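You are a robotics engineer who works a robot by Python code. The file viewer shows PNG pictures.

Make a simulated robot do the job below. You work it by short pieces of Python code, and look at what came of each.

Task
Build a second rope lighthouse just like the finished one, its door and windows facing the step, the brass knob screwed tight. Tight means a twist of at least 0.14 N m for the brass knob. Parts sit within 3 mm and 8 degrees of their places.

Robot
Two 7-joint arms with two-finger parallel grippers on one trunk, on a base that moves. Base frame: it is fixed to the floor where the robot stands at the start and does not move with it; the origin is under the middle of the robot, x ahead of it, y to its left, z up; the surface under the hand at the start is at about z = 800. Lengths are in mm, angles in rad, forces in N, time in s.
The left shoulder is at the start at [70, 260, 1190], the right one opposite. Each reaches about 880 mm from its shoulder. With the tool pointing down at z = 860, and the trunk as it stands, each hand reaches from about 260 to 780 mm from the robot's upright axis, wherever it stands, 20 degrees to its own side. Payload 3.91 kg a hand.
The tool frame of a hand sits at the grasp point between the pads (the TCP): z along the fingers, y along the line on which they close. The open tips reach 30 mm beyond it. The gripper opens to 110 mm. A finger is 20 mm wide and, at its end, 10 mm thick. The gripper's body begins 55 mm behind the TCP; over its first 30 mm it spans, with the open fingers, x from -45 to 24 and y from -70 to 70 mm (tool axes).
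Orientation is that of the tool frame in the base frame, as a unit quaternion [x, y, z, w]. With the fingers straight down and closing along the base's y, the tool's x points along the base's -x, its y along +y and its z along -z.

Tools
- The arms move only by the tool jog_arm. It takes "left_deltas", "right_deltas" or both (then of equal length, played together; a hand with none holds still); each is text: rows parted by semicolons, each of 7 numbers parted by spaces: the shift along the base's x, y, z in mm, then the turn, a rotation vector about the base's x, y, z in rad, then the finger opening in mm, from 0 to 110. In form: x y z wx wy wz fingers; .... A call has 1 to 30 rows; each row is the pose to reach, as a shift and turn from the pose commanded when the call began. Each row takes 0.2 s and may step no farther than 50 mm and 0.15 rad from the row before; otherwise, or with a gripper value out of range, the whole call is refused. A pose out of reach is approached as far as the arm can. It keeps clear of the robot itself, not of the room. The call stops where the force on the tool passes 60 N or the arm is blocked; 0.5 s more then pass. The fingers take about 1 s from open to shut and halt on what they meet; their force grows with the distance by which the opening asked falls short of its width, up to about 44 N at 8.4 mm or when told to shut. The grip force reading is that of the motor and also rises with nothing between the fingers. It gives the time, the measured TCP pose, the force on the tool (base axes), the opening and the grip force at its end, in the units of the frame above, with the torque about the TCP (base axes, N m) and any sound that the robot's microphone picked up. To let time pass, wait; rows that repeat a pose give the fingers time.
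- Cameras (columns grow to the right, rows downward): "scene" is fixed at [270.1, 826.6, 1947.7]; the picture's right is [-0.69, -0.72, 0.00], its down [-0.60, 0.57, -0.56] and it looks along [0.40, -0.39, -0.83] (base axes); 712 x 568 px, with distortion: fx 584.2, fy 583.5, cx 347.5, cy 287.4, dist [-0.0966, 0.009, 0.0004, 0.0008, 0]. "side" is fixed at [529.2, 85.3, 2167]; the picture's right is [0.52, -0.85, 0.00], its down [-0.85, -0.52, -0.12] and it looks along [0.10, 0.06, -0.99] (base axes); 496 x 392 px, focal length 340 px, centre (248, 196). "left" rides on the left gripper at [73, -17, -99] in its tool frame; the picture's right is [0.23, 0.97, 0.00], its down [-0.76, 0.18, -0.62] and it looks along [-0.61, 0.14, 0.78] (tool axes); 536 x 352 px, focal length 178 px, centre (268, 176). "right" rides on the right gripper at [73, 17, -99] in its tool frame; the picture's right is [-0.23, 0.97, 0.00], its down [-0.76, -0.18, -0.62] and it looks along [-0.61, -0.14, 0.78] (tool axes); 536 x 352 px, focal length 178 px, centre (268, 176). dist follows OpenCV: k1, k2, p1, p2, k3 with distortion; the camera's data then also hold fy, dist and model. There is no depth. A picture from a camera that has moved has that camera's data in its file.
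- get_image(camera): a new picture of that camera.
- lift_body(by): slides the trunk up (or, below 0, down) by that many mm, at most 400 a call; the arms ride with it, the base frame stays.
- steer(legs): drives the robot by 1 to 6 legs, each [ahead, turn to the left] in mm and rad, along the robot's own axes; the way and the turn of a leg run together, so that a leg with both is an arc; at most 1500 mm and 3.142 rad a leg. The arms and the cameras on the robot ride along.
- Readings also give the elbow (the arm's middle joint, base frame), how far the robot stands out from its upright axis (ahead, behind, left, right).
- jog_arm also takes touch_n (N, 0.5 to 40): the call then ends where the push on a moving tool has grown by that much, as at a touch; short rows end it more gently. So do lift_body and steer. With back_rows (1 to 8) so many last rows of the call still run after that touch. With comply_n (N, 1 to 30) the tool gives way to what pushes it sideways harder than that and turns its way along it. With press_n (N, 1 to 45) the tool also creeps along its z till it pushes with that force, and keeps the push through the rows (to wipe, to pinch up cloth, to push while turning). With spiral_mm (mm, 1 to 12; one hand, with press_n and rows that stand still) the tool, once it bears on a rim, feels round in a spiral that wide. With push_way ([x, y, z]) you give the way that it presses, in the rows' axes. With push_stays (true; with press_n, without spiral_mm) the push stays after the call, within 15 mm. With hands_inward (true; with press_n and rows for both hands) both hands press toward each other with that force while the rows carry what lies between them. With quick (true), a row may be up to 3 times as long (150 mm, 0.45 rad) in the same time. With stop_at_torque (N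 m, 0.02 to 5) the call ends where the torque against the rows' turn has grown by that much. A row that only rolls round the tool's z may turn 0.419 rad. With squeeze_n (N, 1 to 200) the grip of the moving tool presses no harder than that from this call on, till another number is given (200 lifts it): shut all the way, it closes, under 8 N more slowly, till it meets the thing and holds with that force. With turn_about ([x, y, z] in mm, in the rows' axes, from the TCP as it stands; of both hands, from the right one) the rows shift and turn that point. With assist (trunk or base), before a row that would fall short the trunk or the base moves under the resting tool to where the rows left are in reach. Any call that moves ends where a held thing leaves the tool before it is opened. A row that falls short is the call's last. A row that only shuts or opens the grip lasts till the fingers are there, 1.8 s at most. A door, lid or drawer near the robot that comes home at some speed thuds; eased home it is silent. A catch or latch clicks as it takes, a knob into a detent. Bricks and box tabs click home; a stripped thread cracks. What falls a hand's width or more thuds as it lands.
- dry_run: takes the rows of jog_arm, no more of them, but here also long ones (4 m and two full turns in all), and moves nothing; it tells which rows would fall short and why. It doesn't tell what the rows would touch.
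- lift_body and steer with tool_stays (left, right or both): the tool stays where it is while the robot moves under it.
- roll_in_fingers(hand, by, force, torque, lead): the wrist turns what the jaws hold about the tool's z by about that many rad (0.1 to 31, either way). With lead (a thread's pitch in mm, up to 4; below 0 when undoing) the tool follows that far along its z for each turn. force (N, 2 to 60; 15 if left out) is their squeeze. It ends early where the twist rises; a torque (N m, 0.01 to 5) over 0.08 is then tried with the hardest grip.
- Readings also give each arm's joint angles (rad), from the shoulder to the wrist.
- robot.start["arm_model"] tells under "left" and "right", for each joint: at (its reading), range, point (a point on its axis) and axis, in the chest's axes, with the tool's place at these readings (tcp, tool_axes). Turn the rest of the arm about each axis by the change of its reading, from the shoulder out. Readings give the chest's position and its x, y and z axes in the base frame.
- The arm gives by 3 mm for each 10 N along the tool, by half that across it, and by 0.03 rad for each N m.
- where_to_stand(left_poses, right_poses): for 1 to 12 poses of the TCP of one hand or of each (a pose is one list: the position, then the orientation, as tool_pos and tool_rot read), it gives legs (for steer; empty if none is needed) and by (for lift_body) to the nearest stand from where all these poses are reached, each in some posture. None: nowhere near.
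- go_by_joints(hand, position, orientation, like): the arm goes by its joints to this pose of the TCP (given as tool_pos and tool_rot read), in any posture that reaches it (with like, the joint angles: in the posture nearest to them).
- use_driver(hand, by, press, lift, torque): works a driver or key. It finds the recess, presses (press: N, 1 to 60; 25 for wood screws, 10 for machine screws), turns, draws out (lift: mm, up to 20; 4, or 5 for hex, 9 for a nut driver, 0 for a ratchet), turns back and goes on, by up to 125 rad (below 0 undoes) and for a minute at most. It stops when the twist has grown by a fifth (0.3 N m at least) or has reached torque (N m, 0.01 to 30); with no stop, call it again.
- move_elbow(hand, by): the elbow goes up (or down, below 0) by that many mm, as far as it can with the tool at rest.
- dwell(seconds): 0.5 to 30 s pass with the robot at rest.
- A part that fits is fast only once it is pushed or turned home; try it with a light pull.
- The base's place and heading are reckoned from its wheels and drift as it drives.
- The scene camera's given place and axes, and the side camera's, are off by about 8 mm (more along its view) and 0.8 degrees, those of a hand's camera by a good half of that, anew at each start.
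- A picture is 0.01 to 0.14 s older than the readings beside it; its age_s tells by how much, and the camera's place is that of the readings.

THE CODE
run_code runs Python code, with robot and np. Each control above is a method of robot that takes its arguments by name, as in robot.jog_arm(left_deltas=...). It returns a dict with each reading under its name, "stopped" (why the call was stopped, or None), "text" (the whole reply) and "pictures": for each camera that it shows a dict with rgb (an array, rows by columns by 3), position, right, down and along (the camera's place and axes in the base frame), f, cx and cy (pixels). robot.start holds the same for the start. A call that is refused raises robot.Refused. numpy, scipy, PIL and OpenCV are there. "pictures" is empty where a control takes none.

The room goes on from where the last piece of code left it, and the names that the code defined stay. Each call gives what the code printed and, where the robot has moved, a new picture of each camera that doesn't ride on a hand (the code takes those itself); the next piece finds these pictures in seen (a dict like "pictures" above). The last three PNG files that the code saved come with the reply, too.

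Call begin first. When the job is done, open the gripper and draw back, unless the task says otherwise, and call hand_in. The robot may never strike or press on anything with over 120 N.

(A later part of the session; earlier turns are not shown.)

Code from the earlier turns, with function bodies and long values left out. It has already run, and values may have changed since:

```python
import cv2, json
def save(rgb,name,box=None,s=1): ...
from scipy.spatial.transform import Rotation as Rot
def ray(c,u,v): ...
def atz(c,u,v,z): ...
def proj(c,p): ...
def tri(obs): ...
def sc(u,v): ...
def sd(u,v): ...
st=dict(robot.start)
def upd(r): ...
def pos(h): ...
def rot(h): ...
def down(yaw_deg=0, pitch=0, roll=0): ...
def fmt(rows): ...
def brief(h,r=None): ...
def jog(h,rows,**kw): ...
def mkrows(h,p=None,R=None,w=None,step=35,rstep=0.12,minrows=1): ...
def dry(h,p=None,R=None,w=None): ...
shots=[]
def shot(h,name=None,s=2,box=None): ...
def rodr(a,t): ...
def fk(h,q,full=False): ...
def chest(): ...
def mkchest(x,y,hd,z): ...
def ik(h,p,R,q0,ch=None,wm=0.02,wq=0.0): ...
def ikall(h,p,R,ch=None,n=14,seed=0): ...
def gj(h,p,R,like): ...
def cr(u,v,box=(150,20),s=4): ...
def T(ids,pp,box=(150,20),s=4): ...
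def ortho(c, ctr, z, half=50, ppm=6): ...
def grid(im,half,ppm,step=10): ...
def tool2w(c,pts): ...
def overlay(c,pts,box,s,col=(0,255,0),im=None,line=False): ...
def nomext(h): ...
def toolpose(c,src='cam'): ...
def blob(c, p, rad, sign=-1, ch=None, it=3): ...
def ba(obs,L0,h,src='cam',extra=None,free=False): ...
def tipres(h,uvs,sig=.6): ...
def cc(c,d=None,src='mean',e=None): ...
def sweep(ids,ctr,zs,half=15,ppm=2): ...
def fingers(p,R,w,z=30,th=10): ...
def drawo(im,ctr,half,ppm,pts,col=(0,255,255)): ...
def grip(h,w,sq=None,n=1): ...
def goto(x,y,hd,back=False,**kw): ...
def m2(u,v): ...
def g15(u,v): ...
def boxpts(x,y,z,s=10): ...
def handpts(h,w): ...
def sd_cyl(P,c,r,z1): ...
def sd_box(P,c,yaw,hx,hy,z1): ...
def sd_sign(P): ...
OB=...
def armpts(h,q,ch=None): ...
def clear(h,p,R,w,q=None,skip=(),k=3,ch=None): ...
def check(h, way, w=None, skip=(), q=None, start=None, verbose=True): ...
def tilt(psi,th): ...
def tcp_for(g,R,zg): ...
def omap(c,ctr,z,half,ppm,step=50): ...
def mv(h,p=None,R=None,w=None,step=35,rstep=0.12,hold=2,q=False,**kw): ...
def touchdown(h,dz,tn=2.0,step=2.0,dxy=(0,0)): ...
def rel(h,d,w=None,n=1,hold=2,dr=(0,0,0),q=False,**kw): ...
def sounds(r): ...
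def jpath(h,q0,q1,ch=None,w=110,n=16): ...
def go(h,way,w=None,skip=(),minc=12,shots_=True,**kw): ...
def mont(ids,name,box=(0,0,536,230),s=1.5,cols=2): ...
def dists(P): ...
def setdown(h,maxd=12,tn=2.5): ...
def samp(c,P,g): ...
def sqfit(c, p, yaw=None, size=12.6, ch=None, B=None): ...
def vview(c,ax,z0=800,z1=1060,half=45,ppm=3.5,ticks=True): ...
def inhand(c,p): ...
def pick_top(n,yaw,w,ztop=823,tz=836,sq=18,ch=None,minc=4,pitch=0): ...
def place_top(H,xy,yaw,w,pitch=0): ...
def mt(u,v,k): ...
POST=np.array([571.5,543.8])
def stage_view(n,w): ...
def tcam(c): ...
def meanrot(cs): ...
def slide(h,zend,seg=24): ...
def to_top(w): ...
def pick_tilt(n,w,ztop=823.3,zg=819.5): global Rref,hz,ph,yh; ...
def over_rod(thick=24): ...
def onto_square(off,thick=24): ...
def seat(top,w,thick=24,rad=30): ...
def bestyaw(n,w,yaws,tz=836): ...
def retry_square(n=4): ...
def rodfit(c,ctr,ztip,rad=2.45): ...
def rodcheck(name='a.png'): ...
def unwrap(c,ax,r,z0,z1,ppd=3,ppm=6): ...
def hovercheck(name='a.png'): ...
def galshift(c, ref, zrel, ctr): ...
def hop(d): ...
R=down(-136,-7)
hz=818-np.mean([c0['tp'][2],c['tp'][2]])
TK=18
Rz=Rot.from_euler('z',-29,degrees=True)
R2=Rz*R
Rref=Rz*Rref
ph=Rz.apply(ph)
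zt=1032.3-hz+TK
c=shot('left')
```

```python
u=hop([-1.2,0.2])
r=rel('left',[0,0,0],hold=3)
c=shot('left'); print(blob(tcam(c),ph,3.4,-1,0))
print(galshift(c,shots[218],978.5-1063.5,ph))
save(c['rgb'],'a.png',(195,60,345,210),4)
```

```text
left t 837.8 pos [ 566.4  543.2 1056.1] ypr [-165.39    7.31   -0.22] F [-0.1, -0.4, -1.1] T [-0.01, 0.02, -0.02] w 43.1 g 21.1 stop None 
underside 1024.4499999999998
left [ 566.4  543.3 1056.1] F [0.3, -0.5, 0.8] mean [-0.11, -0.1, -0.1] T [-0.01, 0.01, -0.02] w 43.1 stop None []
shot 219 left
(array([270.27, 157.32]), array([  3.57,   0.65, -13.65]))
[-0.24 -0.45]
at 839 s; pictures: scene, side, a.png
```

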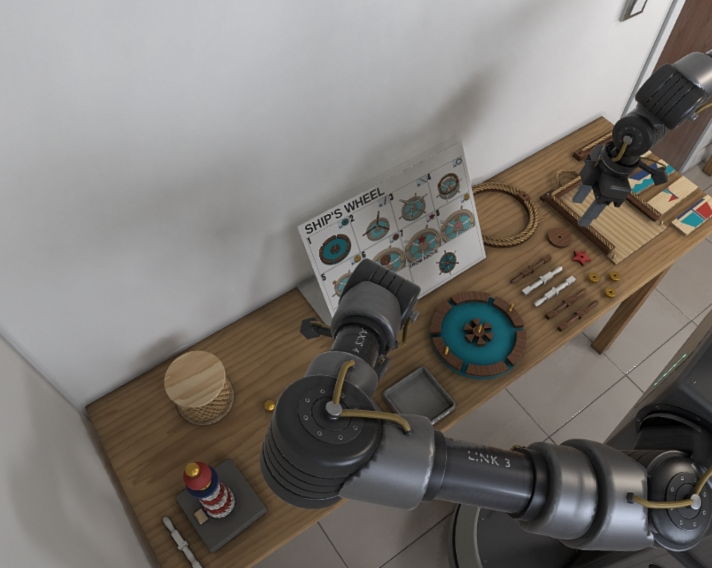

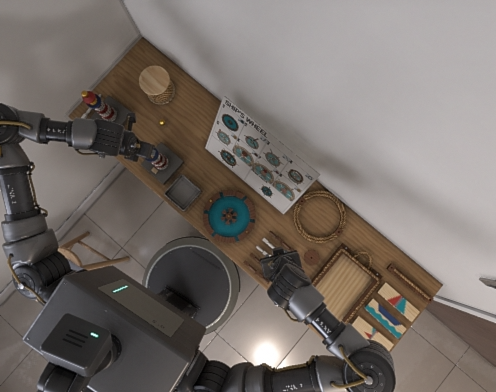

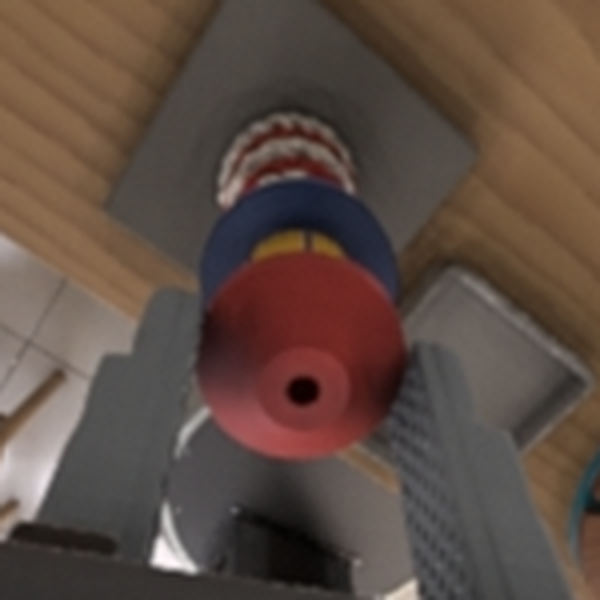

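```python
ok=slide('left',1005+TK-hz+4); print(ok)
ok=setdown('left',10,2.5); print(ok,'underside',pos('left')[2]+hz-TK)
c=shot('left'); save(c['rgb'],'a.png',(195,60,345,210),4)
```

```text
left [ 567.3  544.2 1040.1] F [1.6, -0.5, -0.1] mean [0.84, -0.15, 0.32] T [-0.01, -0.02, -0.01] w 43.1 stop None []
True
left t 841.9 pos [ 567.5  543.4 1038. ] ypr [-165.39    7.31   -0.22] F [-0.5, -0.5, 0.6] T [0.04, -0.02, -0.01] w 43.1 g 21.9 stop stopped in row 6 (left hand): the force on the tool changed by as much as was asked; the commanded pose now lies on the row's line, as far along as the tool got 
left [ 567.6  543.4 1037.9] F [-0.2, -0.9, -0.4] mean [-0.34, 0.06, 0.99] T [-0.01, 0.0, -0.03] w 43.1 stop None []
left [ 567.5  543.3 1037.9] F [0.9, 0.6, 1.9] mean [-0.09, 0.51, 2.64] T [-0.04, -0.03, -0.01] w 43.1 stop None []
True underside 1006.25
shot 220 left
at 844 s; pictures: scene, side, a.png
```

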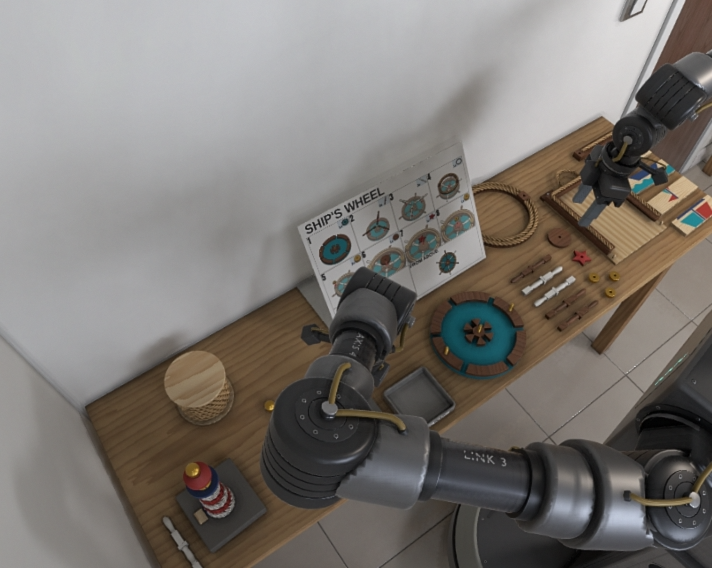

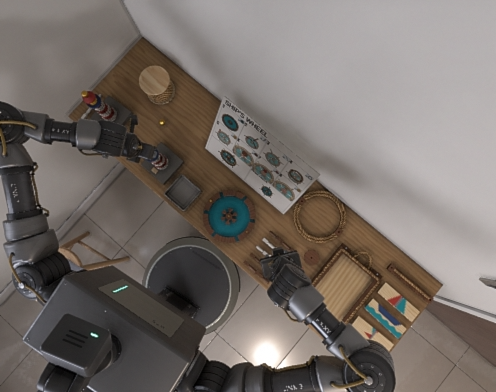

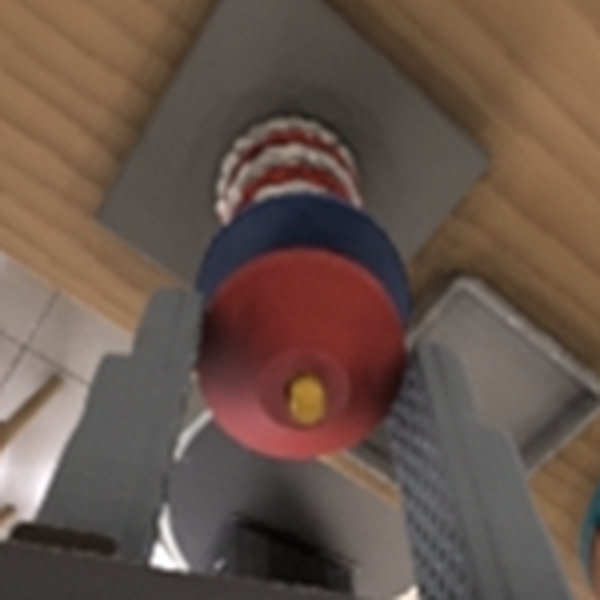

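```python
r=rel('left',[0,0,.6],hold=2)
grip('left',60,None,2)
c1=shot('left')
r=rel('left',[0,0,12],n=3,touch_n=4)
c2=shot('left')
r=rel('left',[0,0,40],n=3)
c3=shot('left')
OB['stack']=('c',[571.5,543.8],30,1024)
save(np.hstack([cv2.resize(c['rgb'][60:210,195:345],(480,480),interpolation=cv2.INTER_CUBIC) for c in (c1,c2,c3)]),'a.png')
print(OB)
```

```text
left [ 567.6  543.3 1037.9] F [-0.1, -0.1, -0.2] mean [-0.41, 0.17, 0.66] T [0.04, 0.01, 0.01] w 43.1 stop None []
left t 845.4 pos [ 567.9  543.4 1037.6] ypr [-165.4     7.32   -0.33] F [-0.3, 0.8, 1.2] T [0.0, -0.02, -0.02] w 60.0 g 0.0 stop None 
shot 221 left
left [ 567.6  544.5 1049.4] F [0.1, -0.1, 0.1] mean [-0.06, 0.41, 0.3] T [-0.01, 0.01, 0.03] w 60.0 stop None []
shot 222 left
left [ 567.9  545.1 1089.9] F [0.5, -0.4, 0.4] mean [-0.31, 0.28, 0.23] T [-0.02, 0.01, -0.01] w 60.0 stop None []
shot 223 left
{'post': ('c', [572, 544], 9, 1034), 'plate': ('b', [572, 544], -9, 62, 62, 826), 'fin': ('c', [631, 837], 30, 1055), 'fplate': ('b', [631, 837], -4, 64, 64, 826), 'spool': ('c', [830, 731], 58, 912), 'tray': ('b', [511, 412], -9, 57, 57, 835), 'jig': ('c', [555, 195], 115, 850), 'knob': ('c', [716.5, 641], 11, 822), 'stack': ('c', [571.5, 543.8], 30, 1024)}
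at 848 s; pictures: scene, side, a.png
```

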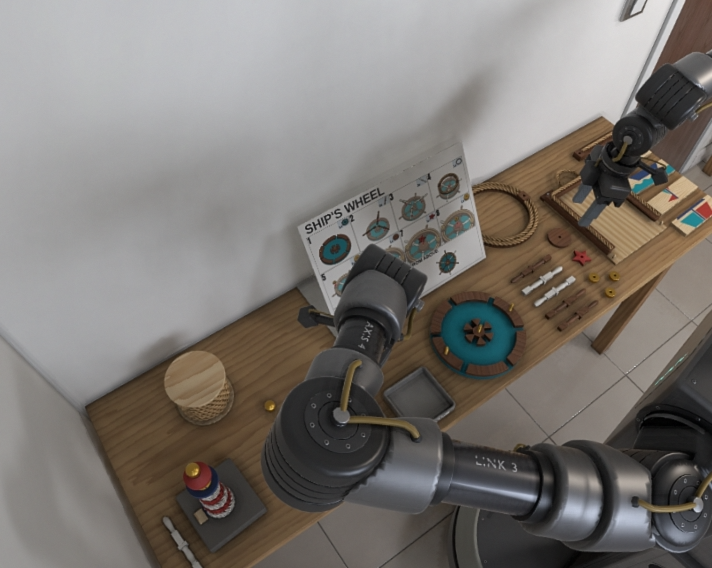

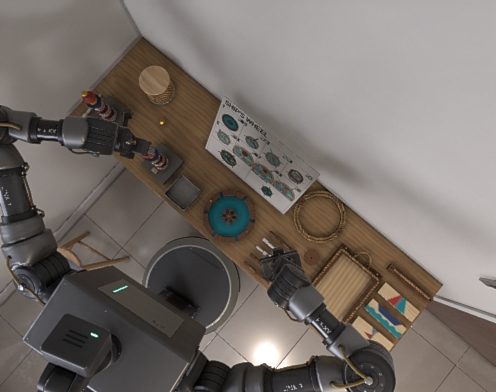

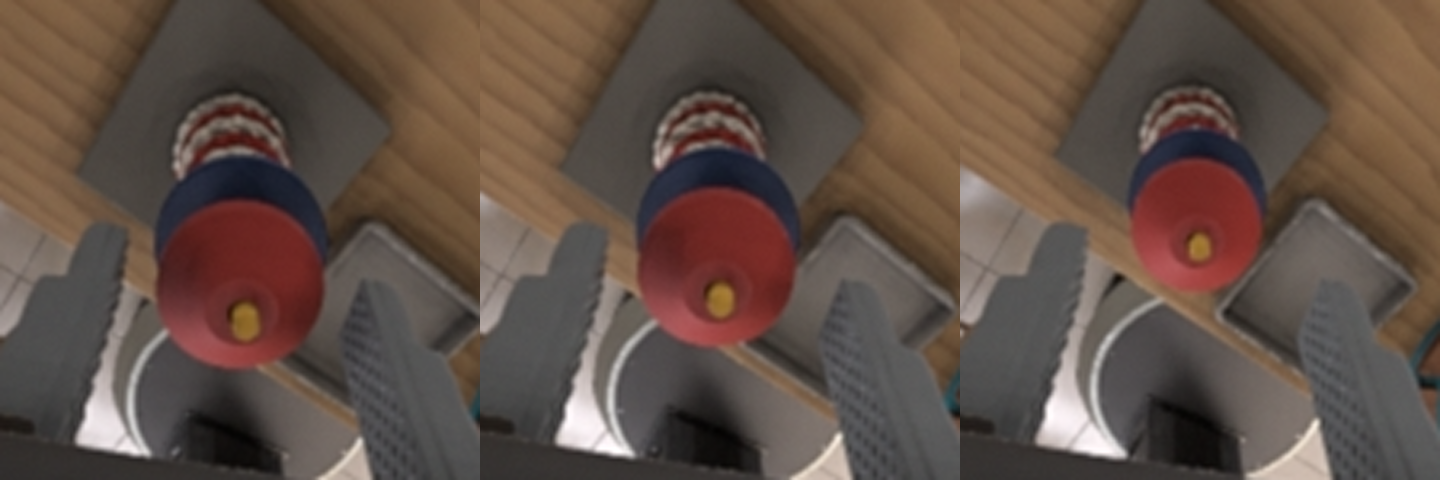

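```python
Rk=down(-210,0)
K=np.array([715.3,640.7])
go('left',[(np.array([600,570,1100.]),down(-175,0)),(np.r_[K,1090],Rk)],w=44,shots_=False)
r=robot.lift_body(by=-45); upd(r); brief('left')
ids=go('left',[(np.r_[K,940],Rk),(np.r_[K,885],Rk),(np.r_[K,860],Rk)],w=44,skip=('knob',),minc=10)
save(np.hstack([cv2.resize(shots[i]['rgb'][90:190,220:320],(480,480),interpolation=cv2.INTER_CUBIC) for i in ids]),'a.png')
save(shots[ids[-1]]['rgb'],'b.png',None,2)
```

```text
[ 600.  570. 1100.] ikerr 0.0 margin 0.22 [ 2.1   0.73 -2.19  1.82 -1.24  0.32 -0.45] [(('fing', 'post'), 38.1), (('fing', 'stack'), 46.0), (('body', 'post'), 121.0)]
[ 715.3  640.7 1090. ] ikerr 0.0 margin 0.20 [ 1.97  0.53 -2.37  1.11 -1.19  0.56 -1.54] [(('fing', 'stack'), 47.2), (('fing', 'post'), 51.2), (('cam', 'bwall'), 106.8)]
left t 848.8 pos [ 598.3  569.9 1100.4] ypr [-175.19   -0.      0.11] F [-0.3, 0.6, 0.5] T [0.0, -0.02, 0.03] w 44.1 g 0.1 stop None 
left t 850.7 pos [ 716.2  639.5 1088.2] ypr [150.34  -0.2   -0.3 ] F [0.1, 0.1, 0.1] T [0.02, -0.02, 0.0] w 44.1 g 0.0 stop None 
[1.972, 0.527, -2.374, 1.107, -1.187, 0.564, -1.527] [473.7, 657.8, 1399.6]
left t 851.9 pos [ 716.6  640.1 1043.5] ypr [150.45  -0.09  -0.33] F [-1.2, -0.2, -1.0] T [0.0, 0.04, 0.0] w 44.1 g 0.1 stop None 
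[715.3 640.7 940. ] ikerr 0.0 margin 0.27 [ 1.72  0.56 -2.21  1.03 -1.14  0.39 -1.57] [(('fing', 'spool'), 50.0), (('body', 'stack'), 62.3), (('body', 'post'), 82.8)]
[715.3 640.7 885. ] ikerr 0.0 margin 0.37 [ 1.59  0.54 -2.16  0.94 -1.1   0.34 -1.6 ] [(('body', 'spool'), 30.9), (('fing', 'spool'), 44.4), (('fing', 'table'), 55.0)]
[715.3 640.7 860. ] ikerr 0.0 margin 0.38 [ 1.53  0.53 -2.12  0.88 -1.09  0.32 -1.64] [(('body', 'spool'), 13.4), (('fing', 'table'), 30.0), (('fing', 'spool'), 44.4)]
left t 853.2 pos [713.5 641.  939.9] ypr [149.87   0.09   0.33] F [-0.4, 0.4, 0.5] T [0.01, -0.01, 0.01] w 44.1 g 0.0 stop None 
shot 224 left
left t 854.2 pos [716.1 640.  885.9] ypr [149.87  -0.06  -0.22] F [-0.7, -0.5, -0.3] T [-0.01, 0.0, 0.01] w 44.1 g 0.1 stop None 
shot 225 left
left t 855.1 pos [716.2 641.1 860.9] ypr [149.87  -0.19   0.17] F [0.0, -0.4, 0.4] T [-0.01, 0.0, 0.03] w 44.1 g 0.1 stop None 
shot 226 left
[1.562, 0.517, -2.238, 0.916, -1.009, 0.386, -1.567] [492.5, 647.4, 1224.2]
at 855 s; pictures: scene, side, a.png, b.png
```

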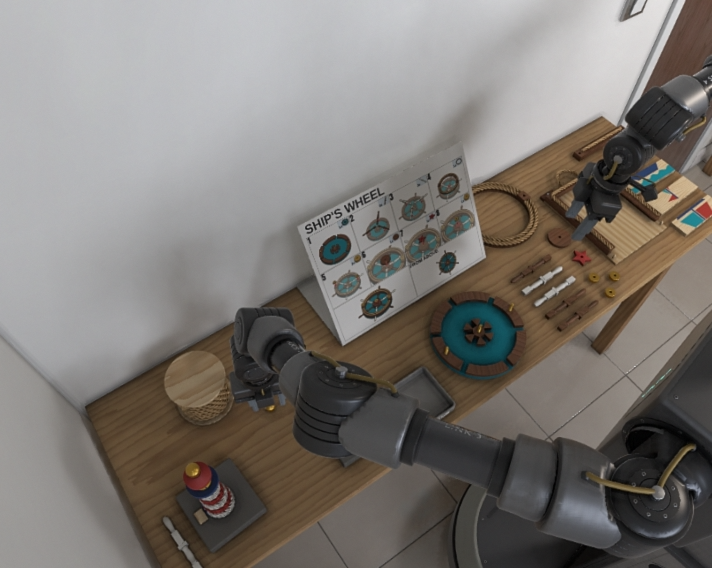

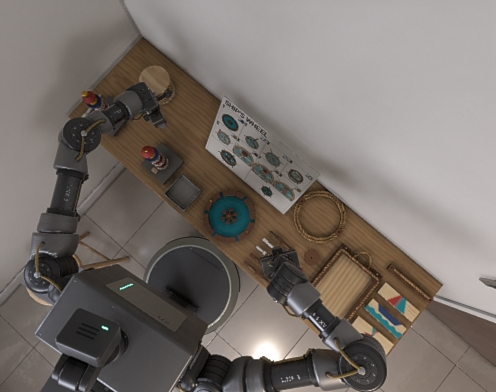

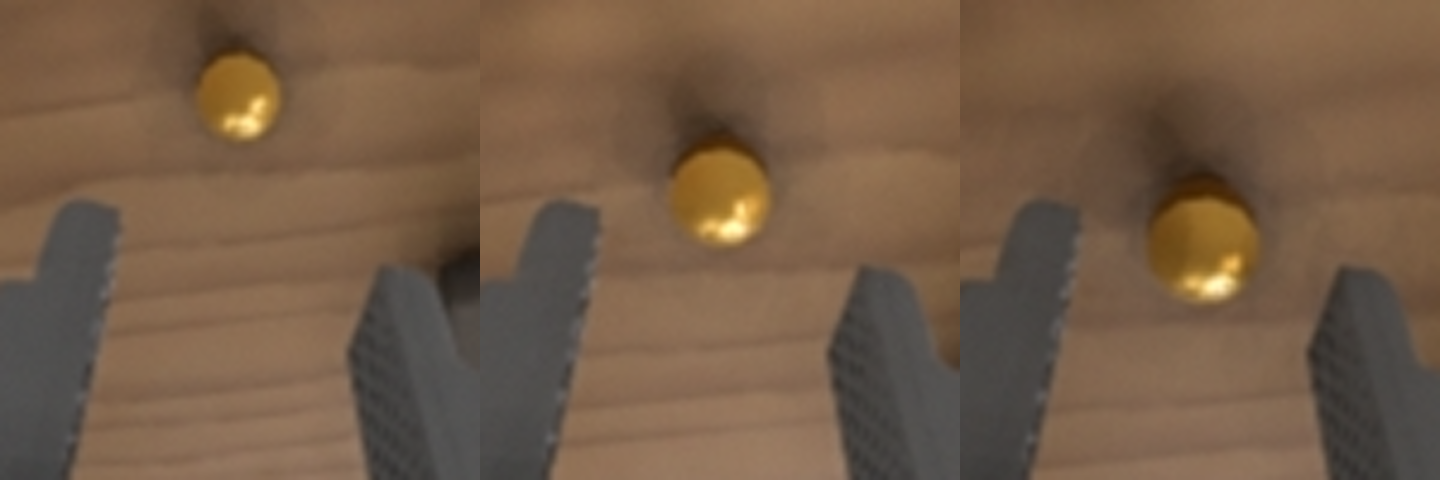

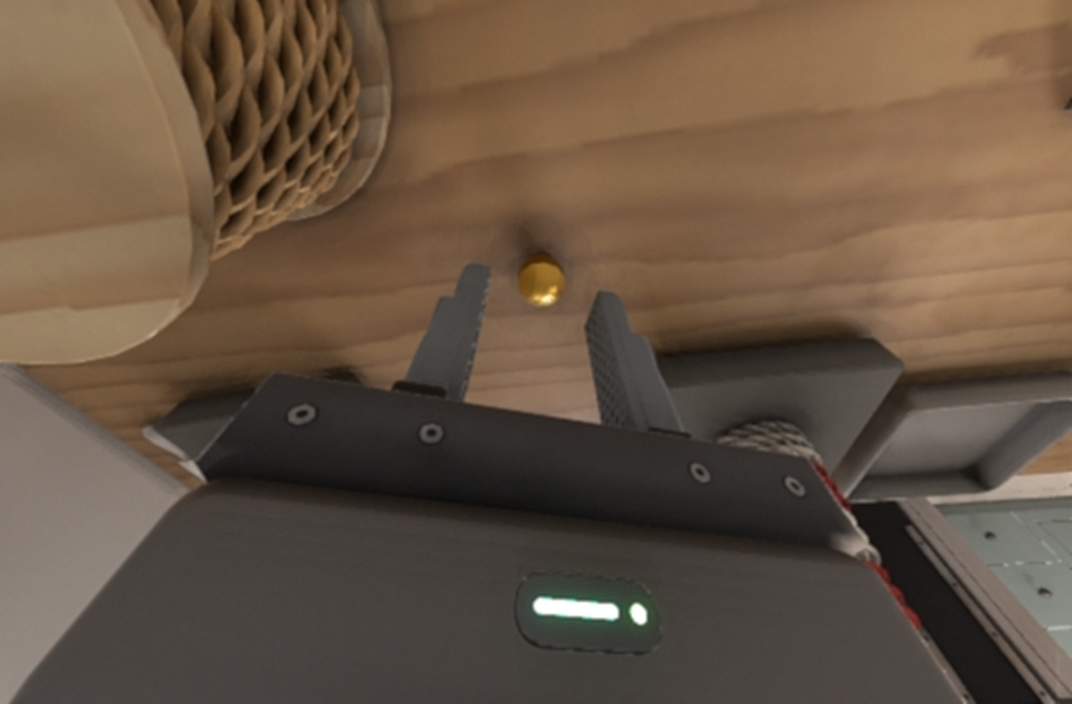

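```python
ids2=go('left',[(np.r_[K,845],Rk)],w=44,skip=('knob',),minc=9,step=8)
Rref=Rk
ims=[]
for i in ids[1:]+ids2:
    c=shots[i]; z=cc(c)['tp'][2]; print(cc(c)['tp'])
    ims.append(np.vstack([grid(ortho(tcam(c),[0,0],zz-z,20,10),20,10,5) for zz in (816,800)]))
save(np.hstack(ims),'a.png')
```

```text
[715.3 640.7 845. ] ikerr 0.0 margin 0.41 [ 1.5   0.51 -2.15  0.86 -1.04  0.34 -1.62] [(('body', 'spool'), 13.1), (('fing', 'table'), 15.0), (('fing', 'spool'), 44.4)]
left t 856.0 pos [714.6 642.2 843. ] ypr [150.45   0.33  -0.09] F [0.7, -0.9, 0.1] T [0.02, 0.01, -0.02] w 44.1 g 0.1 stop None 
shot 227 left
[1.529, 0.517, -2.229, 0.908, -0.977, 0.363, -1.555] [494.0, 652.4, 1214.2]
[716.23 639.7  885.16]
[715.8  640.26 859.99]
[714.92 640.88 842.37]
at 856 s; pictures: scene, side, a.png
```

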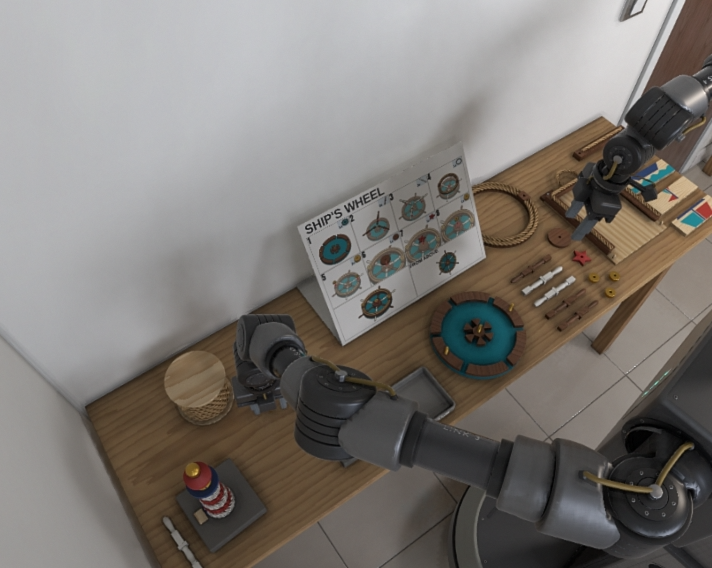

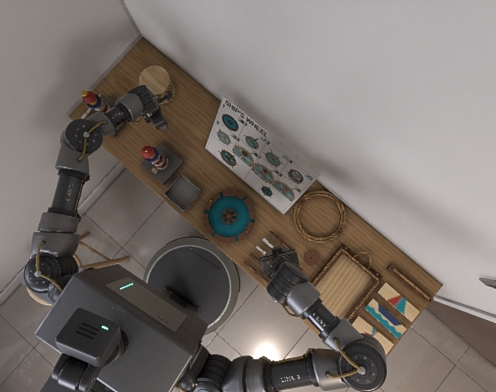

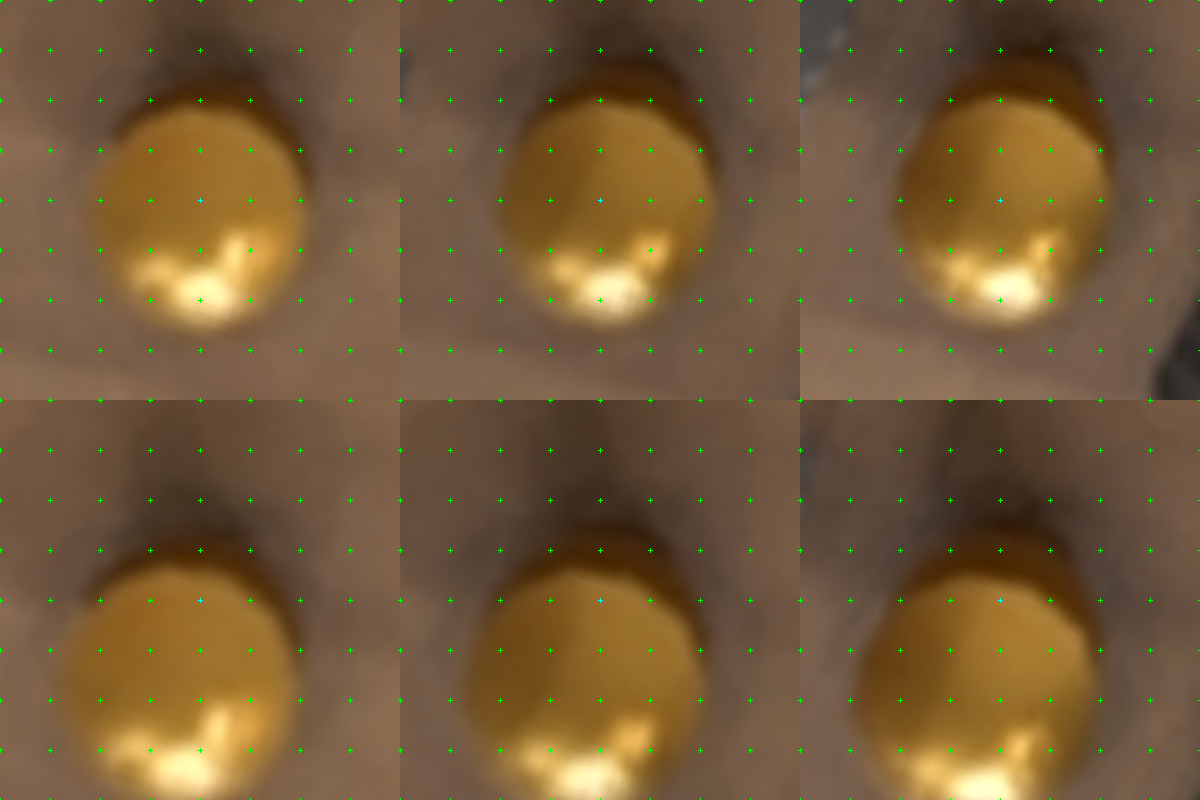

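```python
tp=cc(shots[227])['tp']
r=touchdown('left',tp[2]-834,3,1.5,dxy=(-0.3,-0.1))
r=rel('left',[0,0,0],hold=3)
c0=shot('left')
r=grip('left',0,15,2)
r=rel('left',[0,0,0],hold=3)
c=shot('left')
Rref=meanrot([c0,c]); zg=np.mean([cc(c0)['tp'][2],cc(c)['tp'][2]]); print(zg, Rref.as_euler('ZYX',degrees=True))
r=rel('left',[0,0,15],n=3,hold=2,touch_n=4)
c2=shot('left')
save(np.hstack([np.vstack([grid(ortho(tcam(cx),[0,0],zz-zg,20,10),20,10,5) for zz in (816,800)]) for cx in (c0,c,c2)]),'a.png')
```

```text
left t 857.6 pos [714.8 641.1 834.9] ypr [150.45   0.33  -0.09] F [0.4, 0.5, -0.3] T [0.02, -0.01, -0.02] w 44.1 g 0.0 stop None 
left [714.8 641.  834.5] F [-0.3, -0.4, 0.0] mean [0.07, -0.06, -0.09] T [-0.01, 0.0, 0.01] w 44.1 stop None []
shot 228 left
left t 860.9 pos [714.9 641.3 834.5] ypr [150.57   0.22  -0.06] F [-0.2, 0.1, 0.4] T [-0.03, 0.01, 0.01] w 21.2 g 12.9 stop None 
left [715.  641.3 834.5] F [-0.4, -0.5, 0.2] mean [-0.46, -0.13, 0.56] T [0.0, 0.0, 0.01] w 21.2 stop None []
shot 229 left
833.7458563681561 [ -29.49   -0.28 -179.93]
left [714.9 641.2 850. ] F [-0.4, 0.2, -1.1] mean [-0.51, -0.05, -0.74] T [0.03, 0.02, 0.01] w 21.2 stop None []
shot 230 left
at 863 s; pictures: scene, side, a.png
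```

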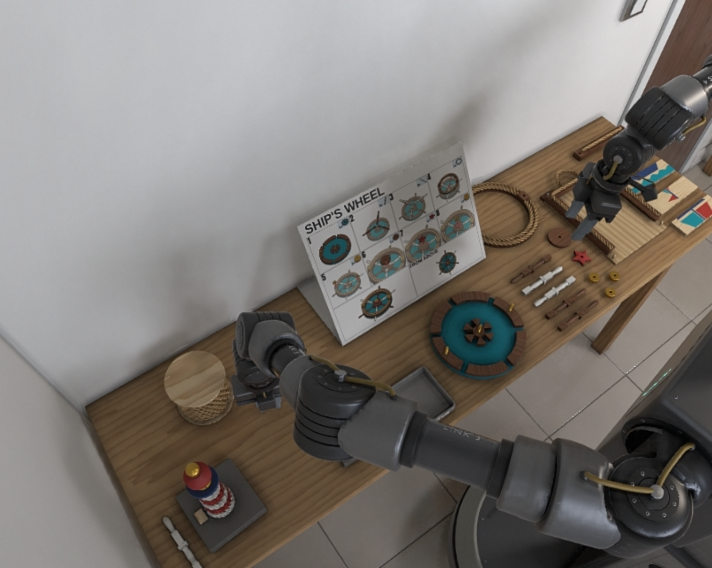

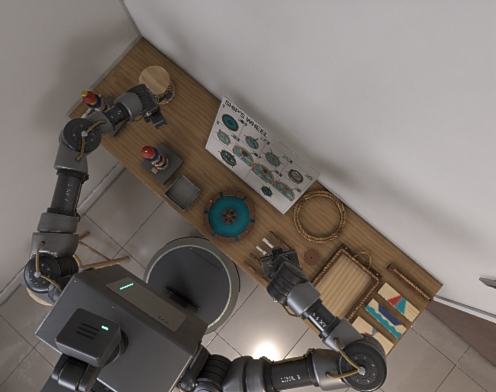

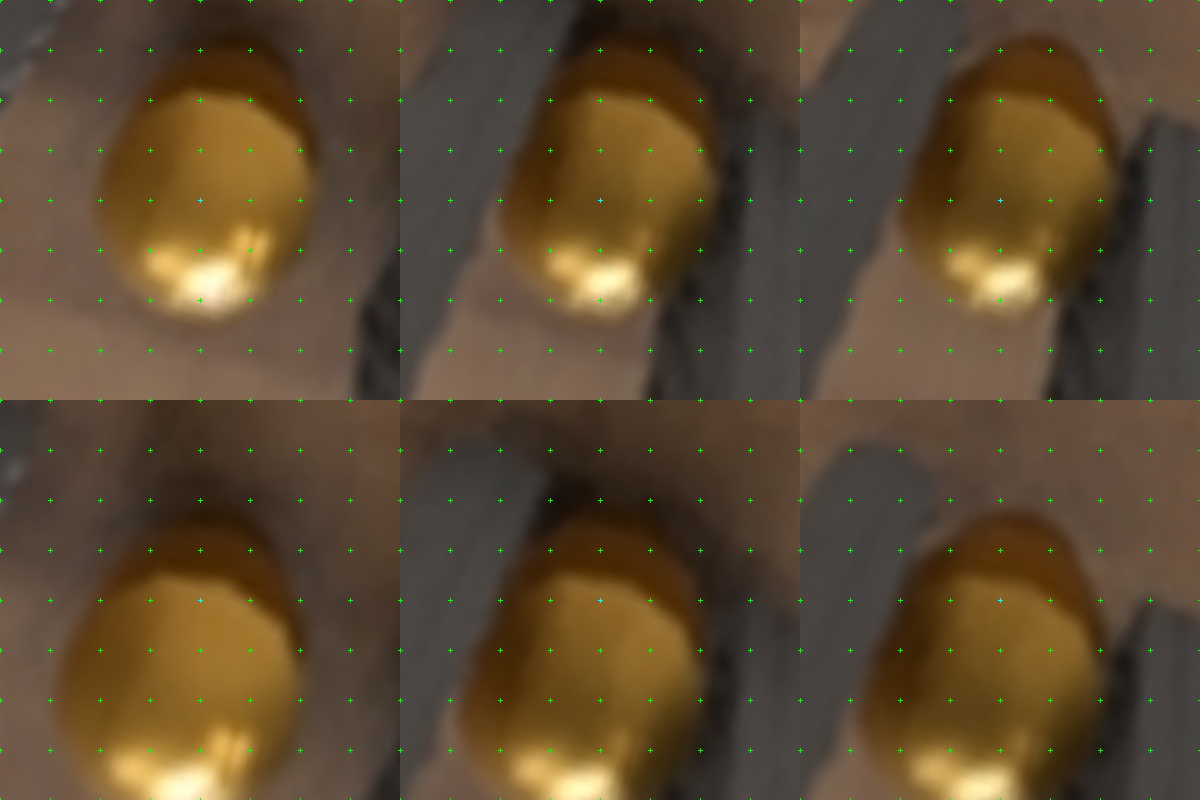

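```python
OB.pop('knob'); KU=800-zg; print('knob underside rel TCP',KU)
go('left',[(np.r_[K,1060],Rk)],shots_=False)
r=robot.lift_body(by=1290-st['chest position'][2]); upd(r); brief('left')
Rz=Rot.from_euler('z',45,degrees=True); R2=down(-165,0); Rref=Rz*Rref
go('left',[(np.r_[POST,1105],R2)],skip=('post','stack'))
brief('right'); print(st['right_joint angles'],st['right_elbow'])
for yaw,pit in [(54,90),(45,90),(65,90),(54,100),(54,80)]:
    Rr=down(yaw,pit); a=np.radians(yaw); pr=np.r_[POST-105*np.array([np.cos(a),np.sin(a)]),957]
    print(yaw,pit); check('right',[(np.array([450,200,1040.]),down(yaw*.7,pit*.6)),(pr-60*np.array([np.cos(a),np.sin(a),0]),Rr),(pr,Rr)])
```

```text
knob underside rel TCP -33.74585636815607
[ 715.3  640.7 1060. ] ikerr 0.0 margin 0.21 [ 1.98  0.54 -2.32  1.09 -1.26  0.55 -1.57] [(('body', 'spool'), 26.7), (('fing', 'table'), 50.0), (('body', 'stack'), 62.0)]
left t 865.3 pos [ 713.9  641.  1060.9] ypr [149.98   0.08  -0.14] F [-1.0, 0.2, -0.7] T [0.0, 0.02, -0.01] w 21.2 g 12.3 stop None 
[1.946, 0.562, -2.217, 1.072, -1.333, 0.483, -1.616] [471.0, 665.1, 1349.3]
left t 866.5 pos [ 714.2  641.4 1101.2] ypr [149.98   0.08  -0.14] F [0.8, -0.4, -1.2] T [0.02, -0.01, 0.02] w 21.2 g 12.8 stop None 
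[ 571.5  543.8 1105. ] ikerr 0.0 margin 0.18 [ 2.15  0.72 -2.19  1.97 -1.21  0.31 -0.12] [(('cam', 'bwall'), 132.6), (('body', 'fin'), 149.5), (('fing', 'fin'), 175.3)]
left t 868.7 pos [ 567.4  542.4 1107.5] ypr [-165.41   -0.21   -0.14] F [-1.2, 0.3, -0.1] T [0.0, 0.01, 0.0] w 21.2 g 12.9 stop None 
shot 231 left
[2.087, 0.745, -2.072, 1.972, -1.304, 0.293, -0.131] [420.4, 722.9, 1421.7]
right t 868.7 pos [ 500.   -20.  1092.9] ypr [44.84 -9.82  0.04] F [0.3, -0.9, 0.2] T [0.0, -0.01, -0.01] w 49.6 g 0.0 stop None 
[2.053, 0.757, -1.976, 2.342, -1.161, 0.086, 2.335] [406.0, -275.2, 1414.4]
54 90
[ 450.  200. 1040.] ikerr 20.7 margin 0.00 [ 1.85 -0.03 -2.57  2.51  0.15 -1.41  2.29] [(('fing', 'jig'), 164.3), (('cam', 'jig'), 193.0), (('body', 'jig'), 204.2)]
[474.52 410.31 957.  ] ikerr 72.5 margin 0.00 [ 1.32 -0.4  -2.23  1.89 -1.05 -1.83  3.  ] [(('cam', 'tray'), 42.4), (('cam', 'table'), 52.5), (('cam', 'jig'), 68.0)]
[509.78 458.85 957.  ] ikerr 101.6 margin 0.00 [ 1.34 -0.4  -2.11  1.81 -1.09 -1.7   3.  ] [(('cam', 'tray'), 13.7), (('cam', 'table'), 45.3), (('fing', 'stack'), 48.0)]
45 90
[ 450.  200. 1040.] ikerr 24.4 margin 0.00 [ 0.97  0.4  -1.69  2.51  0.13 -1.67  1.21] [(('fing', 'jig'), 164.3), (('cam', 'jig'), 194.8), (('body', 'jig'), 205.0)]
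[454.83 427.13 957.  ] ikerr 51.5 margin 0.00 [ 1.18 -0.4  -2.14  1.81 -1.17 -1.91  3.  ] [(('cam', 'tray'), 60.9), (('cam', 'table'), 72.4), (('body', 'jig'), 93.1)]
[497.25 469.55 957.  ] ikerr 85.1 margin 0.00 [ 1.23 -0.4  -2.04  1.74 -1.2  -1.77  3.  ] [(('cam', 'tray'), 30.1), (('fing', 'stack'), 47.9), (('cam', 'table'), 52.5)]
65 90
[ 450.  200. 1040.] ikerr 16.1 margin 0.00 [ 1.67  0.29 -2.31  2.51 -0.01 -1.25  1.94] [(('fing', 'jig'), 164.3), (('cam', 'jig'), 190.4), (('body', 'jig'), 203.3)]
[501.77 394.26 957.  ] ikerr 0.2 margin 0.05 [ 0.55  0.2  -1.45  1.71  0.24 -0.16  0.55] [(('cam', 'jig'), 19.4), (('cam', 'tray'), 44.8), (('cam', 'table'), 45.0)]
[527.13 448.64 957.  ] ikerr 0.0 margin 0.44 [ 0.58  0.04 -1.41  1.51  0.19 -0.13  0.56] [(('cam', 'tray'), 10.4), (('cam', 'jig'), 29.6), (('arm', 'jig'), 38.6)]
54 100
[ 450.  200. 1040.] ikerr 26.0 margin 0.00 [ 1.87 -0.18 -2.57  2.51 -0.2  -1.57  2.76] [(('fing', 'jig'), 166.3), (('cam', 'jig'), 180.5), (('body', 'jig'), 198.1)]
[474.52 410.31 957.  ] ikerr 86.8 margin 0.00 [ 1.26 -0.4  -2.26  1.86 -1.07 -1.99  3.  ] [(('cam', 'tray'), 20.8), (('cam', 'table'), 33.1), (('wrist', 'jig'), 52.5)]
[509.78 458.85 957.  ] ikerr 115.5 margin 0.00 [ 1.28 -0.4  -2.13  1.78 -1.13 -1.86  3.  ] [(('cam', 'tray'), -5.7), (('cam', 'table'), 27.0), (('wrist', 'jig'), 45.8)]
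54 80
[ 450.  200. 1040.] ikerr 14.7 margin 0.00 [ 2.09 -0.25 -2.57  2.51 -0.27 -1.2   3.  ] [(('fing', 'jig'), 162.5), (('cam', 'jig'), 205.0), (('body', 'jig'), 210.0)]
[474.52 410.31 957.  ] ikerr 60.2 margin 0.00 [ 1.39 -0.4  -2.2   1.92 -1.03 -1.65  3.  ] [(('cam', 'tray'), 64.2), (('cam', 'table'), 73.6), (('cam', 'jig'), 75.0)]
[509.78 458.85 957.  ] ikerr 0.2 margin 0.30 [ 0.94 -0.07 -2.01  1.59  0.71 -0.68  0.88] [(('cam', 'tray'), 34.8), (('fing', 'stack'), 46.8), (('cam', 'table'), 66.4)]
at 869 s; pictures: scene, side
```

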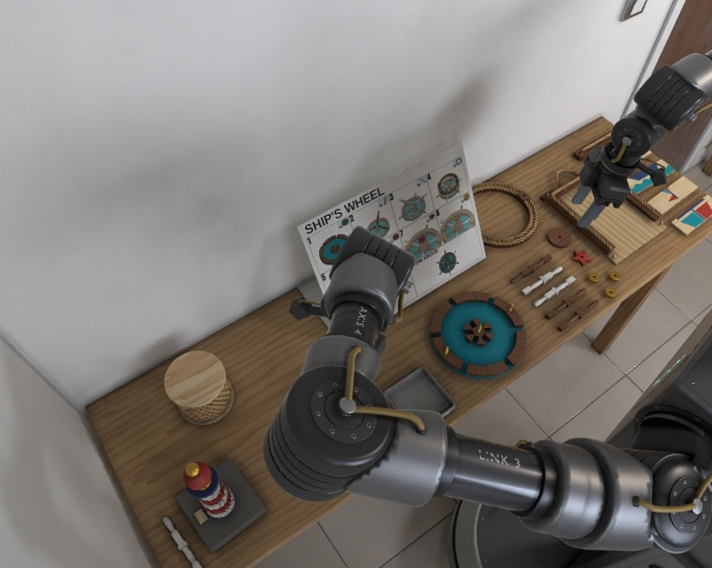

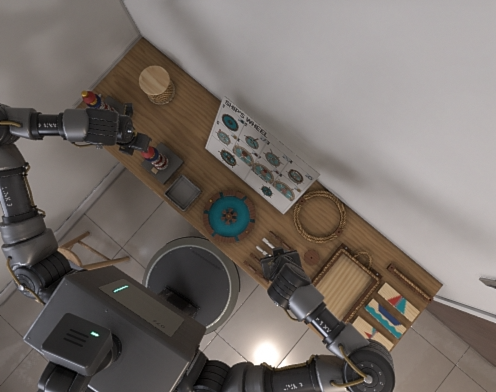

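```python
for psi,th,zc in [(54,75,1075),(54,85,1045),(65,80,1060),(45,80,1060)]:
    Rr=tilt(psi,th); a=np.radians(psi); u=np.array([np.cos(a),np.sin(a),0])
    cam=Rr.apply([73,17,-99]); pr=np.r_[POST,0]-100*u; pr[2]=zc-cam[2]
    print(psi,th,pr,pr+cam); check('right',[(np.array([520,60,1080.]),down(-40,-10)),(np.array([520,150,1080.]),tilt(psi,15)),(np.array([500,300,1040.]),tilt(psi,50)),(pr-50*u,Rr),(pr,Rr)])
```

```text
54 75 [512.72 462.9  978.86] [ 481.37  390.83 1075.  ]
[ 520.   60. 1080.] ikerr 100.1 margin 0.00 [ 1.79  0.4  -1.86  1.52 -1.47  0.65  3.  ] [(('arm', 'bwall'), 140.0), (('body', 'sign'), 195.8), (('fing', 'jig'), 198.7)]
[ 520.  150. 1080.] ikerr 286.6 margin 0.00 [ 1.6  -0.03 -2.57  0.59 -1.47  1.78  3.  ] [(('arm', 'bwall'), 45.4), (('arm', 'sign'), 83.5), (('body', 'sign'), 193.0)]
[ 500.  300. 1040.] ikerr 284.6 margin 0.00 [ 1.12 -0.24  0.38  0.03 -1.47 -0.96  3.  ] [(('arm', 'sign'), 24.4), (('arm', 'bwall'), 52.4), (('arm', 'jig'), 129.7)]
[483.33 422.45 978.86] ikerr 220.4 margin 0.00 [ 0.56 -0.4   0.32  0.03 -1.31  0.16  1.97] [(('arm', 'jig'), -78.6), (('arm', 'table'), -47.7), (('arm', 'sign'), 28.8)]
[512.72 462.9  978.86] ikerr 150.3 margin 0.00 [ 0.69 -0.4   0.15  0.03 -1.19  0.18  2.22] [(('arm', 'jig'), -52.3), (('arm', 'table'), -2.3), (('fing', 'stack'), 41.8)]
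54 85 [512.72 462.9  963.65] [ 472.25  378.27 1045.  ]
[ 520.   60. 1080.] ikerr 100.1 margin 0.00 [ 1.79  0.4  -1.86  1.52 -1.47  0.65  3.  ] [(('arm', 'bwall'), 140.0), (('body', 'sign'), 195.8), (('fing', 'jig'), 198.7)]
[ 520.  150. 1080.] ikerr 286.6 margin 0.00 [ 1.6  -0.03 -2.57  0.59 -1.47  1.78  3.  ] [(('arm', 'bwall'), 45.4), (('arm', 'sign'), 83.5), (('body', 'sign'), 193.0)]
[ 500.  300. 1040.] ikerr 284.6 margin 0.00 [ 1.12 -0.24  0.38  0.03 -1.47 -0.96  3.  ] [(('arm', 'sign'), 24.4), (('arm', 'bwall'), 52.4), (('arm', 'jig'), 129.7)]
[483.33 422.45 963.65] ikerr 218.6 margin 0.00 [ 0.51 -0.4   0.3   0.03 -1.37  0.26  1.88] [(('arm', 'jig'), -71.1), (('arm', 'table'), -62.3), (('arm', 'sign'), 27.1)]
[512.72 462.9  963.65] ikerr 120.2 margin 0.00 [ 0.62 -0.4   0.16  0.03 -1.25  0.3   2.07] [(('arm', 'jig'), -77.5), (('arm', 'table'), -27.5), (('fing', 'stack'), 42.5)]
65 80 [529.24 453.17 970.92] [ 508.8   369.11 1060.  ]
[ 520.   60. 1080.] ikerr 100.1 margin 0.00 [ 1.79  0.4  -1.86  1.52 -1.47  0.65  3.  ] [(('arm', 'bwall'), 140.0), (('body', 'sign'), 195.8), (('fing', 'jig'), 198.7)]
[ 520.  150. 1080.] ikerr 259.4 margin 0.00 [ 1.66 -0.06 -2.57  0.64 -1.47  1.71  3.  ] [(('arm', 'bwall'), 53.3), (('arm', 'sign'), 110.4), (('body', 'sign'), 193.1)]
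[ 500.  300. 1040.] ikerr 257.1 margin 0.00 [ 1.14 -0.27  0.47  0.03 -1.47 -1.14  3.  ] [(('arm', 'sign'), 29.7), (('arm', 'bwall'), 59.2), (('arm', 'jig'), 141.2)]
[508.11 407.85 970.92] ikerr 190.4 margin 0.00 [ 0.68 -0.37  0.32  0.03 -1.32 -0.06  2.16] [(('arm', 'jig'), -64.8), (('arm', 'table'), -14.8), (('arm', 'sign'), 32.5)]
[529.24 453.17 970.92] ikerr 110.5 margin 0.00 [ 0.76 -0.4   0.13  0.03 -1.2   0.07  2.3 ] [(('arm', 'jig'), -27.3), (('arm', 'table'), 22.7), (('fing', 'stack'), 42.2)]
45 80 [500.79 473.09 970.92] [ 452.83  401.09 1060.  ]
[ 520.   60. 1080.] ikerr 100.1 margin 0.00 [ 1.79  0.4  -1.86  1.52 -1.47  0.65  3.  ] [(('arm', 'bwall'), 140.0), (('body', 'sign'), 195.8), (('fing', 'jig'), 198.7)]
[ 520.  150. 1080.] ikerr 308.9 margin 0.00 [ 1.56  0.   -2.57  0.55 -1.47  1.84  3.  ] [(('arm', 'bwall'), 41.1), (('arm', 'sign'), 60.5), (('body', 'sign'), 193.0)]
[ 500.  300. 1040.] ikerr 307.1 margin 0.00 [ 1.1  -0.23  0.36  0.03 -1.42 -0.89  3.  ] [(('arm', 'sign'), 21.8), (('arm', 'bwall'), 49.8), (('arm', 'jig'), 121.2)]
[465.43 437.73 970.92] ikerr 244.8 margin 0.00 [ 0.45 -0.4   0.21  0.03 -1.37  0.44  1.8 ] [(('arm', 'table'), -58.3), (('arm', 'jig'), -27.2), (('arm', 'sign'), 26.6)]
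[500.79 473.09 970.92] ikerr 154.3 margin 0.00 [ 0.57 -0.4   0.16  0.03 -1.25  0.38  2.  ] [(('arm', 'jig'), -82.7), (('arm', 'table'), -42.3), (('fing', 'stack'), 41.9)]
at 869 s; pictures: none, as the robot has not moved
```

```python
for psi,th,zc in [(54,65,1100),(54,75,1075),(54,85,1045),(65,80,1060),(45,80,1060)]:
    Rr=tilt(psi,th); a=np.radians(psi); u=np.array([np.cos(a),np.sin(a),0])
    cam=Rr.apply([73,17,-99]); pr=np.r_[POST,0]-100*u; pr[2]=zc-cam[2]
    print(psi,th,pr,pr+cam); check('right',[(np.array([520,40,1080.]),down(135,-5)),(np.array([530,150,1060.]),tilt(psi,15)),(np.array([520,300,1030.]),tilt(psi,50)),(pr-30*u,Rr),(pr,Rr)])
```

```text
54 65 [512.72 462.9  992.  ] [ 491.87  405.28 1100.  ]
[ 520.   40. 1080.] ikerr 0.0 margin 0.20 [ 2.08  0.38 -2.1   2.18 -1.11  0.16  0.92] [(('fing', 'jig'), 199.5), (('fing', 'sign'), 201.7), (('body', 'sign'), 215.9)]
[ 530.  150. 1060.] ikerr 0.0 margin 0.31 [ 1.92  0.31 -1.95  2.13 -1.   -0.05 -0.73] [(('fing', 'jig'), 178.4), (('fing', 'sign'), 194.1), (('body', 'sign'), 209.4)]
[ 520.  300. 1030.] ikerr 0.0 margin 0.33 [ 1.45  0.21 -1.74  2.14 -0.76 -0.85 -0.99] [(('fing', 'jig'), 153.1), (('fing', 'tray'), 169.4), (('fing', 'stack'), 178.6)]
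[495.09 438.63 992.  ] ikerr 0.1 margin 0.38 [ 1.1  -0.02 -1.84  1.85  0.11 -1.01 -1.87] [(('fing', 'stack'), 70.7), (('fing', 'post'), 92.2), (('body', 'jig'), 130.1)]
[512.72 462.9  992.  ] ikerr 0.0 margin 0.34 [ 1.06 -0.07 -1.76  1.74  0.03 -0.96 -1.88] [(('fing', 'stack'), 41.9), (('fing', 'post'), 63.4), (('body', 'stack'), 109.7)]
54 75 [512.72 462.9  978.86] [ 481.37  390.83 1075.  ]
[ 520.   40. 1080.] ikerr 0.0 margin 0.20 [ 2.08  0.38 -2.1   2.18 -1.11  0.16  0.92] [(('fing', 'jig'), 199.5), (('fing', 'sign'), 201.7), (('body', 'sign'), 215.9)]
[ 530.  150. 1060.] ikerr 0.0 margin 0.31 [ 1.92  0.31 -1.95  2.13 -1.   -0.05 -0.73] [(('fing', 'jig'), 178.4), (('fing', 'sign'), 194.1), (('body', 'sign'), 209.4)]
[ 520.  300. 1030.] ikerr 0.0 margin 0.33 [ 1.45  0.21 -1.74  2.14 -0.76 -0.85 -0.99] [(('fing', 'jig'), 153.1), (('fing', 'tray'), 169.4), (('fing', 'stack'), 178.6)]
[495.09 438.63 978.86] ikerr 0.1 margin 0.40 [ 0.92 -0.   -1.9   1.78  0.58 -0.82 -2.33] [(('fing', 'stack'), 70.6), (('fing', 'post'), 92.1), (('arm', 'jig'), 101.5)]
[512.72 462.9  978.86] ikerr 0.0 margin 0.35 [ 0.91 -0.05 -1.83  1.68  0.47 -0.78 -2.27] [(('fing', 'stack'), 41.8), (('fing', 'post'), 63.3), (('arm', 'jig'), 101.9)]
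54 85 [512.72 462.9  963.65] [ 472.25  378.27 1045.  ]
[ 520.   40. 1080.] ikerr 0.0 margin 0.20 [ 2.08  0.38 -2.1   2.18 -1.11  0.16  0.92] [(('fing', 'jig'), 199.5), (('fing', 'sign'), 201.7), (('body', 'sign'), 215.9)]
[ 530.  150. 1060.] ikerr 0.0 margin 0.31 [ 1.92  0.31 -1.95  2.13 -1.   -0.05 -0.73] [(('fing', 'jig'), 178.4), (('fing', 'sign'), 194.1), (('body', 'sign'), 209.4)]
[ 520.  300. 1030.] ikerr 0.0 margin 0.33 [ 1.45  0.21 -1.74  2.14 -0.76 -0.85 -0.99] [(('fing', 'jig'), 153.1), (('fing', 'tray'), 169.4), (('fing', 'stack'), 178.6)]
[495.09 438.63 963.65] ikerr 0.1 margin 0.41 [ 0.75  0.01 -1.85  1.66  0.73 -0.53 -2.53] [(('arm', 'jig'), 68.1), (('fing', 'stack'), 71.3), (('body', 'jig'), 80.7)]
[512.72 462.9  963.65] ikerr 0.0 margin 0.36 [ 0.76 -0.05 -1.81  1.56  0.66 -0.51 -2.47] [(('fing', 'stack'), 42.5), (('arm', 'jig'), 62.7), (('fing', 'post'), 64.1)]
65 80 [529.24 453.17 970.92] [ 508.8   369.11 1060.  ]
[ 520.   40. 1080.] ikerr 0.0 margin 0.20 [ 2.08  0.38 -2.1   2.18 -1.11  0.16  0.92] [(('fing', 'jig'), 199.5), (('fing', 'sign'), 201.7), (('body', 'sign'), 215.9)]
[ 530.  150. 1060.] ikerr 0.0 margin 0.31 [ 1.9   0.33 -1.93  2.11 -0.99 -0.01 -0.96] [(('fing', 'jig'), 178.4), (('fing', 'sign'), 194.5), (('body', 'sign'), 206.5)]
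[ 520.  300. 1030.] ikerr 0.0 margin 0.37 [ 1.39  0.3  -1.67  2.11 -0.67 -0.65 -1.31] [(('fing', 'jig'), 153.1), (('fing', 'tray'), 170.1), (('body', 'jig'), 180.9)]
[516.56 425.98 970.92] ikerr 0.0 margin 0.47 [ 0.83  0.12 -1.68  1.71  0.27 -0.44 -2.33] [(('fing', 'stack'), 71.0), (('arm', 'jig'), 82.2), (('body', 'jig'), 90.4)]
[529.24 453.17 970.92] ikerr 0.0 margin 0.45 [ 0.85  0.05 -1.67  1.61  0.25 -0.42 -2.29] [(('fing', 'stack'), 42.2), (('fing', 'post'), 63.7), (('arm', 'jig'), 83.8)]
45 80 [500.79 473.09 970.92] [ 452.83  401.09 1060.  ]
[ 520.   40. 1080.] ikerr 0.0 margin 0.20 [ 2.08  0.38 -2.1   2.18 -1.11  0.16  0.92] [(('fing', 'jig'), 199.5), (('fing', 'sign'), 201.7), (('body', 'sign'), 215.9)]
[ 530.  150. 1060.] ikerr 0.0 margin 0.31 [ 1.94  0.28 -1.97  2.15 -1.01 -0.08 -0.54] [(('fing', 'jig'), 178.4), (('fing', 'sign'), 194.6), (('body', 'sign'), 213.4)]
[ 520.  300. 1030.] ikerr 0.0 margin 0.31 [ 1.57  0.08 -1.85  2.16 -0.91 -0.96 -0.56] [(('fing', 'jig'), 153.1), (('fing', 'tray'), 169.0), (('fing', 'stack'), 175.5)]
[479.58 451.88 970.92] ikerr 0.3 margin 0.14 [ 0.94 -0.19 -2.18  1.65  1.13 -0.93 -2.49] [(('fing', 'stack'), 70.7), (('fing', 'post'), 92.3), (('arm', 'jig'), 96.9)]
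[500.79 473.09 970.92] ikerr 0.0 margin 0.22 [ 0.87 -0.18 -2.01  1.56  0.92 -0.84 -2.45] [(('fing', 'stack'), 41.9), (('fing', 'post'), 63.5), (('arm', 'jig'), 93.5)]
at 869 s; pictures: none, as the robot has not moved
```

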